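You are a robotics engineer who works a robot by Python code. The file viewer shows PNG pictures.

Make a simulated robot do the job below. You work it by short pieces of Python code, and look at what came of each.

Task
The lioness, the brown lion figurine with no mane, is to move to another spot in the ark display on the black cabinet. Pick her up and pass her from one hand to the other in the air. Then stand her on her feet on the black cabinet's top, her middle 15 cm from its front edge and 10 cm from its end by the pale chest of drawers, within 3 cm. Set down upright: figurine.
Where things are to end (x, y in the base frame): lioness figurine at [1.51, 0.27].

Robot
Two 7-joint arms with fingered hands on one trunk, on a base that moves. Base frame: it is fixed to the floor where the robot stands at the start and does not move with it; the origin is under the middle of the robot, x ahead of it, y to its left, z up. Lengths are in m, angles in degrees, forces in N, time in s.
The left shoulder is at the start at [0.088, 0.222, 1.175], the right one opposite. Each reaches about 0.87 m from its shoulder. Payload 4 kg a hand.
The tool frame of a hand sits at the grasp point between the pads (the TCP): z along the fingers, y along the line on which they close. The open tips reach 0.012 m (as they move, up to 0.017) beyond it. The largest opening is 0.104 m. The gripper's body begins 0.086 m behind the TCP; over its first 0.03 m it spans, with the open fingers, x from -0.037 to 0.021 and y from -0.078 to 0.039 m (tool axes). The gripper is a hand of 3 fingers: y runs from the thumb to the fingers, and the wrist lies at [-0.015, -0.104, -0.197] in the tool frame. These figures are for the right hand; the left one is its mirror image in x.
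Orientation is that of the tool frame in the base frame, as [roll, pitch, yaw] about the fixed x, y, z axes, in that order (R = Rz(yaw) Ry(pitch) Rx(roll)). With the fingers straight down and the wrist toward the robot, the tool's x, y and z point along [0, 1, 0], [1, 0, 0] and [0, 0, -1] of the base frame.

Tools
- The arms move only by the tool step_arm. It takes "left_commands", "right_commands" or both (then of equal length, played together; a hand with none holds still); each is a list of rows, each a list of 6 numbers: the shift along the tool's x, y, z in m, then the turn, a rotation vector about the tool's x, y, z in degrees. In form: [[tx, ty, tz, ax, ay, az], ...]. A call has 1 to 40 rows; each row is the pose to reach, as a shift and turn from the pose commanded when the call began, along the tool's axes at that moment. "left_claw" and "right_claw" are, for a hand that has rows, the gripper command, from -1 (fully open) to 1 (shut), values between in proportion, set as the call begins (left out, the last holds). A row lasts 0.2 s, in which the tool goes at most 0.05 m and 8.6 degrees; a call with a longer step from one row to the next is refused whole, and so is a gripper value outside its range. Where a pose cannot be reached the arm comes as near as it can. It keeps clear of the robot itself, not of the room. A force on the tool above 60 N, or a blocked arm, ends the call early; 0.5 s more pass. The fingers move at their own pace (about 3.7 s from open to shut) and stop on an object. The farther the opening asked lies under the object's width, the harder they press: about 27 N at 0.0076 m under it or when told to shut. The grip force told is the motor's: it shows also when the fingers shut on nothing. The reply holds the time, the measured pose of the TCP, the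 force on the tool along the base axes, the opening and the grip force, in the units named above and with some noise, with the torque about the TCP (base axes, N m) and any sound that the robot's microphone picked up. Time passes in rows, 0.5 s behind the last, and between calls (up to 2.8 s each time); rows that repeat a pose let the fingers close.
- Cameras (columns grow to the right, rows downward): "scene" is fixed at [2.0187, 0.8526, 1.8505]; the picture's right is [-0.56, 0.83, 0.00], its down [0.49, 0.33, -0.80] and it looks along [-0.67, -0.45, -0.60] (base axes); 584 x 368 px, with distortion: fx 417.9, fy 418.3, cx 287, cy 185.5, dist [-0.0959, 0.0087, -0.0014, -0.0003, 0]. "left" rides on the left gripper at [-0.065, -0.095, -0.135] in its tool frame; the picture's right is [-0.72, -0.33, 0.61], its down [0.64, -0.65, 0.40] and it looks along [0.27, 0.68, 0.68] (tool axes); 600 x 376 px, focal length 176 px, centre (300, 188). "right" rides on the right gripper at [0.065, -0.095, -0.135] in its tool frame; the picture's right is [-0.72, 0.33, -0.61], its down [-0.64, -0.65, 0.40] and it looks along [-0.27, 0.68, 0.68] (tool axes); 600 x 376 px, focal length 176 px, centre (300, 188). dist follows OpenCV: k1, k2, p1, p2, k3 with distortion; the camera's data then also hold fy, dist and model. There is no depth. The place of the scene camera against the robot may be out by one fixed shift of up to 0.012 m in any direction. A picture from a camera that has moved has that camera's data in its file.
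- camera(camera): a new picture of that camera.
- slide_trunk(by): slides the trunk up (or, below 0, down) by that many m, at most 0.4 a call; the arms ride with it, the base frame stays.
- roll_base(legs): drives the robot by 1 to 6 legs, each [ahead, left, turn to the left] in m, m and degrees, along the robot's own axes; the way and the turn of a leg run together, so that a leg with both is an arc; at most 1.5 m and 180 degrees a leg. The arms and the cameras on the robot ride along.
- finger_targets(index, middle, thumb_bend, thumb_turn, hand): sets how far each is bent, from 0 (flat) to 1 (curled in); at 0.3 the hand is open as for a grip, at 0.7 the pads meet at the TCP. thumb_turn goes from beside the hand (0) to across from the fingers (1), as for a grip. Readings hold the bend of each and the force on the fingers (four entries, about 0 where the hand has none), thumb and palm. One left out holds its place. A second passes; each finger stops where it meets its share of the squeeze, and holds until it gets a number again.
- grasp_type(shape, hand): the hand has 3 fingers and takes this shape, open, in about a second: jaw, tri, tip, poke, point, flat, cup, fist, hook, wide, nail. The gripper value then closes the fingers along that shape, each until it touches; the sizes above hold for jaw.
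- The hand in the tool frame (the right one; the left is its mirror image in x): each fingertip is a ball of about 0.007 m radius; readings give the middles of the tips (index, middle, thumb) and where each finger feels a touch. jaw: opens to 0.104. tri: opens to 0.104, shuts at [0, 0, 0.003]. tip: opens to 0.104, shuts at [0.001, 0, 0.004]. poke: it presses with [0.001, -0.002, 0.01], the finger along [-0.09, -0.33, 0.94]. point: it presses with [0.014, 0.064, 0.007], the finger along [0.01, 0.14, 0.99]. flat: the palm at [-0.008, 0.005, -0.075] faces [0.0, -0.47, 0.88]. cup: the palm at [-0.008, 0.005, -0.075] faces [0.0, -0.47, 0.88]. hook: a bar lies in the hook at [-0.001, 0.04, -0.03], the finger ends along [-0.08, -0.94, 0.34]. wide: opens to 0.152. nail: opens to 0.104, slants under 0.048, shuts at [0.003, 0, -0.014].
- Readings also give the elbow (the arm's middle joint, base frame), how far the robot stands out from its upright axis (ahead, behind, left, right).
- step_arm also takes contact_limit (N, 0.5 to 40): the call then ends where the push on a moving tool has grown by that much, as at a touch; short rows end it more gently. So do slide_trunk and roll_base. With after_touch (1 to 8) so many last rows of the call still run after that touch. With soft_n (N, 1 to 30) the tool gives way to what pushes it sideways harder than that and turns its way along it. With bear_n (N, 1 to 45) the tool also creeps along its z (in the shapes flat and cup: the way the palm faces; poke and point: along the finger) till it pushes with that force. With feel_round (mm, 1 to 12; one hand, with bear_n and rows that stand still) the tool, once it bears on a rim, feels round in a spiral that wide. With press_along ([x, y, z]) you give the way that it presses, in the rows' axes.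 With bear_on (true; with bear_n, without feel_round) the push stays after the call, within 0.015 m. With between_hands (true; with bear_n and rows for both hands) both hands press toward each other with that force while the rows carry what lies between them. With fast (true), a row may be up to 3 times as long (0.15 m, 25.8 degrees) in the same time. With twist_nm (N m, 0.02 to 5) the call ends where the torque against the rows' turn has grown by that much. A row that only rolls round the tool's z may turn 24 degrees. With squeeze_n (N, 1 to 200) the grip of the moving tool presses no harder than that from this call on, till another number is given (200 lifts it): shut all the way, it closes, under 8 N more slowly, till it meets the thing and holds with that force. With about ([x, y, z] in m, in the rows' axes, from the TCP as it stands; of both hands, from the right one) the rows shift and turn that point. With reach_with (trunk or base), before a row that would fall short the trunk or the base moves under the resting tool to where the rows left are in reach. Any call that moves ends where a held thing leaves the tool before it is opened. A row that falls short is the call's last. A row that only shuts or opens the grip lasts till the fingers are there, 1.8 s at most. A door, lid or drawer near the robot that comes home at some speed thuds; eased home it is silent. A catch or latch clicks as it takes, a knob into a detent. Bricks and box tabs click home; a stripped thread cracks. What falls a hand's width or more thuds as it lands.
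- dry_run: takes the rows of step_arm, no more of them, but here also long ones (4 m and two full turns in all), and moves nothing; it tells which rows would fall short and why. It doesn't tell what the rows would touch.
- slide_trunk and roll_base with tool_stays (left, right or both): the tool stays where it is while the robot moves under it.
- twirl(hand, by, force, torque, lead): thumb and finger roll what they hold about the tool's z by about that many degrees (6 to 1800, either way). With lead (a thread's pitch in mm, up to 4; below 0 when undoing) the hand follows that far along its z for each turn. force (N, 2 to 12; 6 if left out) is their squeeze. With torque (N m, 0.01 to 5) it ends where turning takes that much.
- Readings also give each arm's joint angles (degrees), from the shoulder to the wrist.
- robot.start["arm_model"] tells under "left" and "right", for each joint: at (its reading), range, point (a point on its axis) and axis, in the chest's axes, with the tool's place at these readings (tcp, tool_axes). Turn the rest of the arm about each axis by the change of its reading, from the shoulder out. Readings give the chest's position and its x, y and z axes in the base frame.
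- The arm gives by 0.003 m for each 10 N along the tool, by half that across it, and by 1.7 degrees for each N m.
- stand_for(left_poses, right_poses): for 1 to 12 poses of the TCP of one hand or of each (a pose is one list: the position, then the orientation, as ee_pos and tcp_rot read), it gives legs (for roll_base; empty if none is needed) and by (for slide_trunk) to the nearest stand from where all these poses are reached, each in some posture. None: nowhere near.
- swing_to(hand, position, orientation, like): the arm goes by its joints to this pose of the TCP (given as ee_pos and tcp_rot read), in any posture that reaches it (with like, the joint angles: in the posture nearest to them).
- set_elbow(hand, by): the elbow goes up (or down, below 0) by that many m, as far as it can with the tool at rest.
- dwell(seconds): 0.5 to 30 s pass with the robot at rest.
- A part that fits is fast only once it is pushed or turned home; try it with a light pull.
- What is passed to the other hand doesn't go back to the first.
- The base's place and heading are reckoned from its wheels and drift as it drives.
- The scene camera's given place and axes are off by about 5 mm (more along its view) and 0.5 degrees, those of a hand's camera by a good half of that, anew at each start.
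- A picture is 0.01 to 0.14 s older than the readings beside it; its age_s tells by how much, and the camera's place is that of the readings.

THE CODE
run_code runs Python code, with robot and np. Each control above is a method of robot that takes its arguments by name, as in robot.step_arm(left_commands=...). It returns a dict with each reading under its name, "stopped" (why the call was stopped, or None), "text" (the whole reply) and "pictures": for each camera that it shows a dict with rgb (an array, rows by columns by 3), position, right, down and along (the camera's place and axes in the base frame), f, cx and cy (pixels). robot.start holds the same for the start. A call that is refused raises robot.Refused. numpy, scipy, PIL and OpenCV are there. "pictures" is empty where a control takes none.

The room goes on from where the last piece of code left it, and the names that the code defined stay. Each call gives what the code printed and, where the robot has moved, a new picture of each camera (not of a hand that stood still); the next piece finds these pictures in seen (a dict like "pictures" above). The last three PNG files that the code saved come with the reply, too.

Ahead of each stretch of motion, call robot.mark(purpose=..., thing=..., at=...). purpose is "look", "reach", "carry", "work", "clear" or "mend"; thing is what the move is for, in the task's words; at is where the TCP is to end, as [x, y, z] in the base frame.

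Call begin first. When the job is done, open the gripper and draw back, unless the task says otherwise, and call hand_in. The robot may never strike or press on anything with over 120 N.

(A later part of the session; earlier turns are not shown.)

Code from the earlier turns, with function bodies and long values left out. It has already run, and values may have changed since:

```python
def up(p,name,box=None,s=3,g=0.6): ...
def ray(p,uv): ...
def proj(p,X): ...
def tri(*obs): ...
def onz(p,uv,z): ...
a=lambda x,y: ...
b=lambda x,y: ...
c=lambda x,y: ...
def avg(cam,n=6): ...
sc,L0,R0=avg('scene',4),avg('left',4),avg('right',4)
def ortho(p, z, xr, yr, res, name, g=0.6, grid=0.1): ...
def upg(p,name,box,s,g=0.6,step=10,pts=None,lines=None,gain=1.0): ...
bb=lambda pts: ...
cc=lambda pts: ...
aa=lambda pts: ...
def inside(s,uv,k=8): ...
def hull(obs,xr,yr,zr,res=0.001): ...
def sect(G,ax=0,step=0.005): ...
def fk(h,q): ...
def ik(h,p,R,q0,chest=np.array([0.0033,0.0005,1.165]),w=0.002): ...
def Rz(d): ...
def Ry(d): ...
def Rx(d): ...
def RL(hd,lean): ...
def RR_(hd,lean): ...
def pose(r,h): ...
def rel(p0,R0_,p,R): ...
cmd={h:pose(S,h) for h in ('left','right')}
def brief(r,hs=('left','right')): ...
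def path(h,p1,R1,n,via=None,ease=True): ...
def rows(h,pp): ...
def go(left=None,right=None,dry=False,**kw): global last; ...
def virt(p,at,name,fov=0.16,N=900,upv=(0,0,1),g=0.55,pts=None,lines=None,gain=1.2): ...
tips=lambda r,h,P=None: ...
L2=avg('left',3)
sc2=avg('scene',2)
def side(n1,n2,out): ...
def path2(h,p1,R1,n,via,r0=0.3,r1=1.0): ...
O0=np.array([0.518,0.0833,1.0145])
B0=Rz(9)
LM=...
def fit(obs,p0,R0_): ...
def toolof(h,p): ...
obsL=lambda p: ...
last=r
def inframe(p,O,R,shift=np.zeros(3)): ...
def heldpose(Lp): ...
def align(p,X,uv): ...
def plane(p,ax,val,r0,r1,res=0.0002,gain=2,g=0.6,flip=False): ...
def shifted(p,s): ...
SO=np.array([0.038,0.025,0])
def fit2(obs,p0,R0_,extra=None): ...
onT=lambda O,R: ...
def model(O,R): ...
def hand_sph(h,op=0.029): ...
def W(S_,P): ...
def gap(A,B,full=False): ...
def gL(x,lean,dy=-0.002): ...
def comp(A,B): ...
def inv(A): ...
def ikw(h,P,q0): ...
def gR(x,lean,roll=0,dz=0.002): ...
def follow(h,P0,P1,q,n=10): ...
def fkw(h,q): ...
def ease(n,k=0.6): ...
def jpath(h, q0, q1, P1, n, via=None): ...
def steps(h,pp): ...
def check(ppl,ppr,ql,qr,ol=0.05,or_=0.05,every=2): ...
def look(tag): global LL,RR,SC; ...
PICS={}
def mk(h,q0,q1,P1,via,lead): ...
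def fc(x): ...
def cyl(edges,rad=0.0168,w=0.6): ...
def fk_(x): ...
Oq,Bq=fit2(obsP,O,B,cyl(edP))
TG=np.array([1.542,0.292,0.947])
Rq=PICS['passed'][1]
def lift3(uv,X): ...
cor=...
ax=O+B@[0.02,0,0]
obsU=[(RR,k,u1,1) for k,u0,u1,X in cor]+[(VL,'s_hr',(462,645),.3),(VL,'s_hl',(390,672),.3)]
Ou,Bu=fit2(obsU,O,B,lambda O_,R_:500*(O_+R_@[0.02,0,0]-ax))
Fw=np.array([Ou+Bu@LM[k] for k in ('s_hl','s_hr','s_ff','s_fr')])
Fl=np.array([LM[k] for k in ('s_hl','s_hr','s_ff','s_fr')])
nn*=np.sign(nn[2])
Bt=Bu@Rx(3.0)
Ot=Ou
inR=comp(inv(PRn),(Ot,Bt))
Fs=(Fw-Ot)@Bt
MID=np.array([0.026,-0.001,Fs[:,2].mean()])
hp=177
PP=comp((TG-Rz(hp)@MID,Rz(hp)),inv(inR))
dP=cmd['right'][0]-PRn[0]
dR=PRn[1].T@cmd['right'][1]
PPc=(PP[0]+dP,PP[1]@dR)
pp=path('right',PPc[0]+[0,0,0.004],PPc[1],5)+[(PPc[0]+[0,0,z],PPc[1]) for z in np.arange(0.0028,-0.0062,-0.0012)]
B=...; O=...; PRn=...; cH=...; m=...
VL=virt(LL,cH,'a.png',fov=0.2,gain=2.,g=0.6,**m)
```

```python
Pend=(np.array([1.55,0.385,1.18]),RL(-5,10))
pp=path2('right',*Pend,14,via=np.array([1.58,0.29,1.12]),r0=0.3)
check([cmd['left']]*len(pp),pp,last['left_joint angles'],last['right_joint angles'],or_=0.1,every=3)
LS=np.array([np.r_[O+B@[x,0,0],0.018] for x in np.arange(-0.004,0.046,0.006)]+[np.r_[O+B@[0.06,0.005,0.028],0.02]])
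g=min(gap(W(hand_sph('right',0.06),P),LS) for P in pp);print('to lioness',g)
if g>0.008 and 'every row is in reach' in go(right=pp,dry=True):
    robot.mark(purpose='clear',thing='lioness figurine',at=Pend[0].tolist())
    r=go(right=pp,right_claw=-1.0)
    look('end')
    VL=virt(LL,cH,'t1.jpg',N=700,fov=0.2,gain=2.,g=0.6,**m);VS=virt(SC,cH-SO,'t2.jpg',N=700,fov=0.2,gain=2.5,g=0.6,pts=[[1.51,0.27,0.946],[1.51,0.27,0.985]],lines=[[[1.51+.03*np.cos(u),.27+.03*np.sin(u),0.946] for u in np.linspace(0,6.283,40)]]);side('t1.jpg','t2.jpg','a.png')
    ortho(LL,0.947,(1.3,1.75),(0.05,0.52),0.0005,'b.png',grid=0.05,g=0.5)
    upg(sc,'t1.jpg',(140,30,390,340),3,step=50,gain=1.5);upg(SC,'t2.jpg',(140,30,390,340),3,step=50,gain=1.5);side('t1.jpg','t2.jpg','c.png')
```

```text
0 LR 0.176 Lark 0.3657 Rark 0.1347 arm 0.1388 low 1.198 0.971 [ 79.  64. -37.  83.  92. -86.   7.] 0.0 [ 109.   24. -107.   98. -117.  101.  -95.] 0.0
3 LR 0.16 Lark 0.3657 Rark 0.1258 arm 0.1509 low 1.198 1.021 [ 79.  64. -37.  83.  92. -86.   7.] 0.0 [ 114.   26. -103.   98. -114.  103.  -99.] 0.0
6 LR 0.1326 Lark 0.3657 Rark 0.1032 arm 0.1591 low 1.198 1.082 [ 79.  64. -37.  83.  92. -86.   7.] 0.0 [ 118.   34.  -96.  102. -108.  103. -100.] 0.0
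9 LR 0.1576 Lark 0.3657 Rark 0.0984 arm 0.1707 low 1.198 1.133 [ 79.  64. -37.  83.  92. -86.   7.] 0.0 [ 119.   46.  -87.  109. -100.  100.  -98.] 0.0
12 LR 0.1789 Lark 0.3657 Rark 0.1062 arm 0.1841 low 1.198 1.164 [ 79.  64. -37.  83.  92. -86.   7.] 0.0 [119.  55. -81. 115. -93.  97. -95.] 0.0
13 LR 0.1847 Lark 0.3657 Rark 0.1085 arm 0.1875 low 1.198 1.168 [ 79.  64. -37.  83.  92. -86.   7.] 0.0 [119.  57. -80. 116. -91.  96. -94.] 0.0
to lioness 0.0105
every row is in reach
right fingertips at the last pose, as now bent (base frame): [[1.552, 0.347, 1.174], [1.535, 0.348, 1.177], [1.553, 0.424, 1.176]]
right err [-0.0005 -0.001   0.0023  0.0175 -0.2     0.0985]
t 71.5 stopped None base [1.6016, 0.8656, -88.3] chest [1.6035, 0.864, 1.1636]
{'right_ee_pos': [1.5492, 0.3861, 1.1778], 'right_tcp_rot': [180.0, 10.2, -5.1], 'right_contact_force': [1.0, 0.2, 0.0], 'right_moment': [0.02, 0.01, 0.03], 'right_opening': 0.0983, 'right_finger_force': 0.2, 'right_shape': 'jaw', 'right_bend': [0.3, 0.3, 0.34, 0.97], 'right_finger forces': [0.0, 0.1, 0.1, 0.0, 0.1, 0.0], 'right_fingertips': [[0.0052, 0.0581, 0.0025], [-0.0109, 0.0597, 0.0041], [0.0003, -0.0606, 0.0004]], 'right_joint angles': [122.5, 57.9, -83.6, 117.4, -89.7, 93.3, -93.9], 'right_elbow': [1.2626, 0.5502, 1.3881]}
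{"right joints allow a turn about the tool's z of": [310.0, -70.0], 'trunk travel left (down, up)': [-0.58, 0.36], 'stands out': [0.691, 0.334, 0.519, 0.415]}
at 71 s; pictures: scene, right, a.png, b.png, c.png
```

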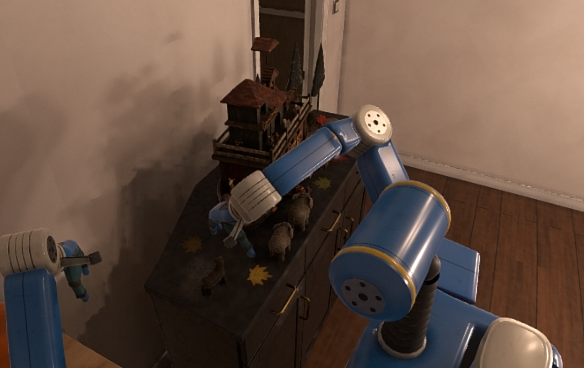

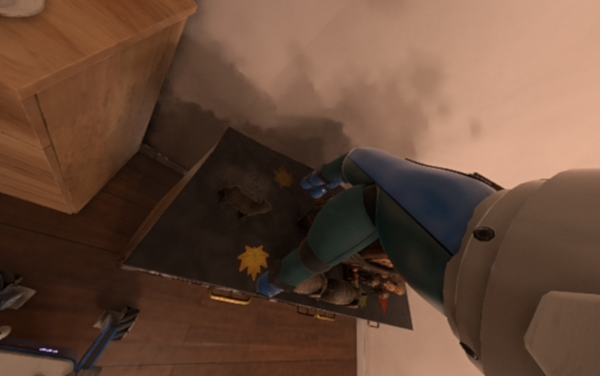

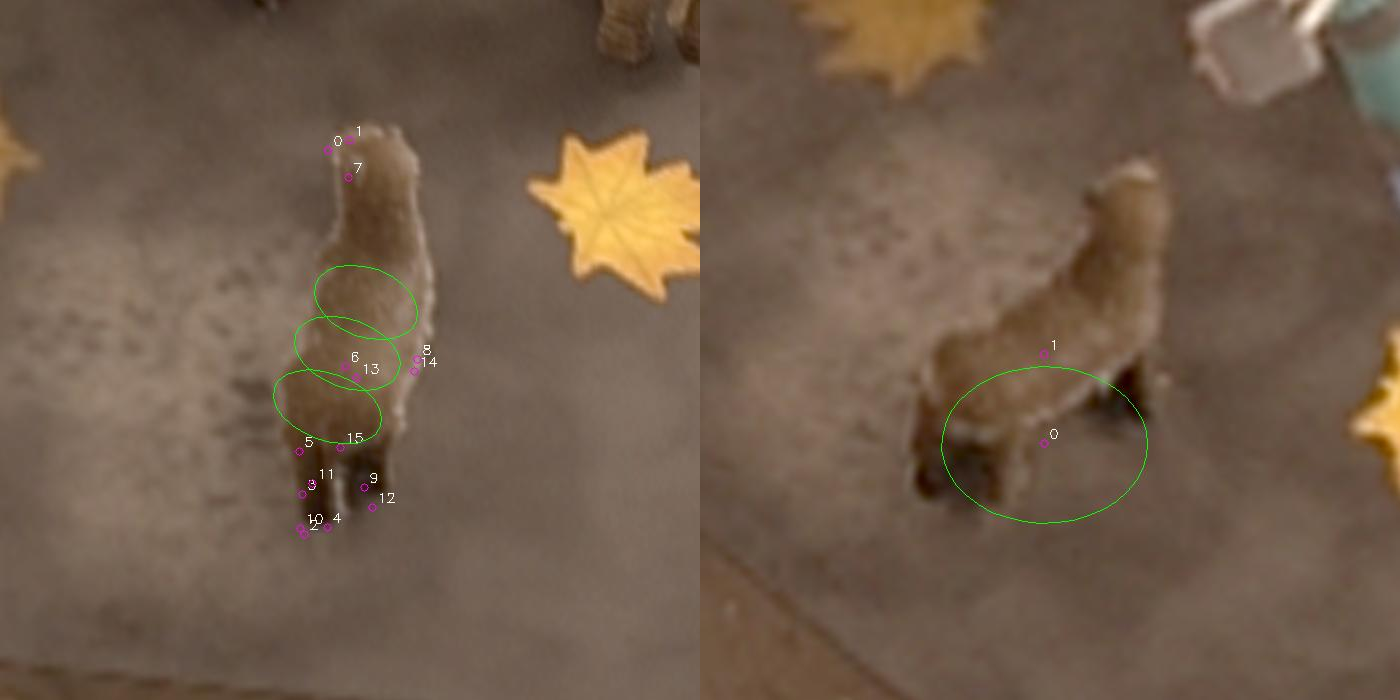

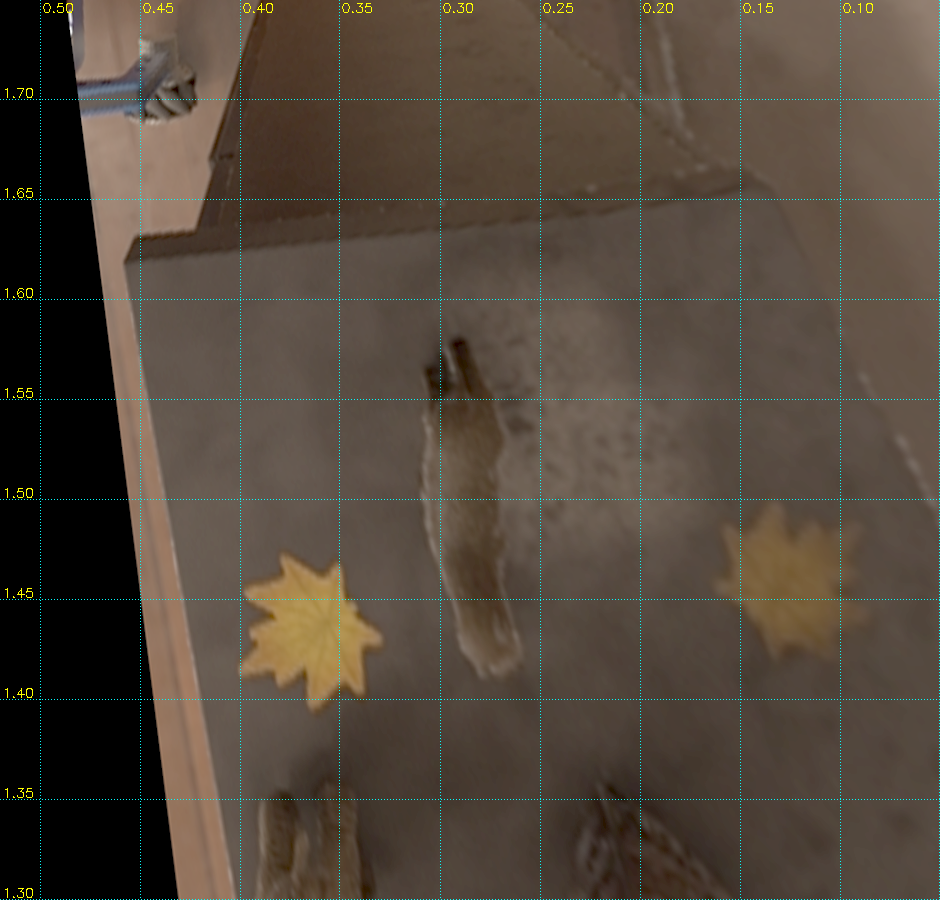

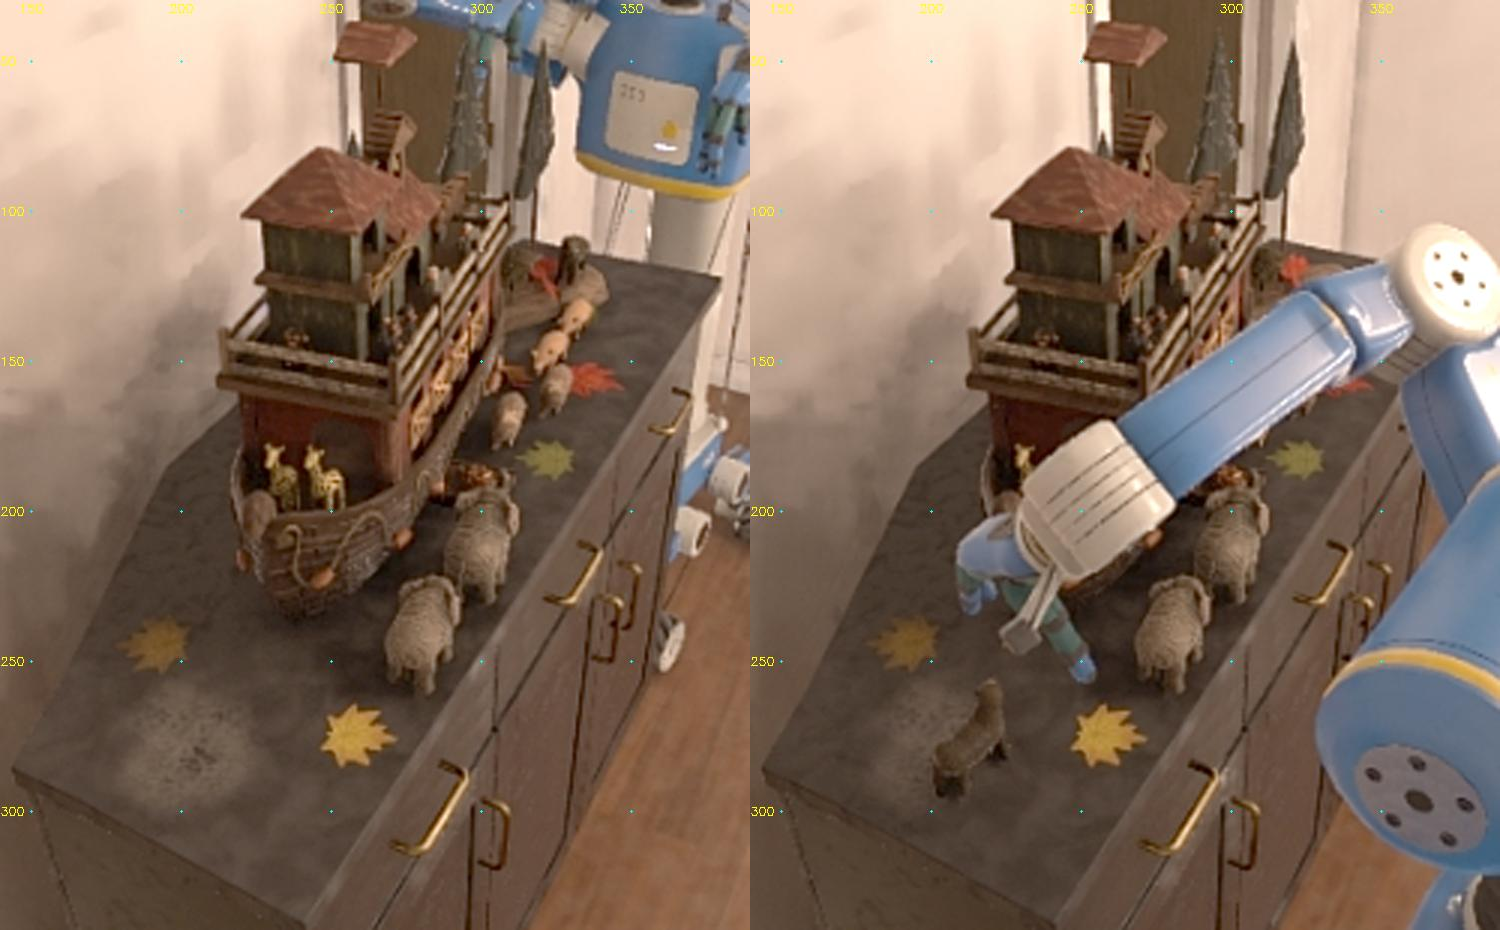

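Request:
hand_in()

```text
Handed in.
```

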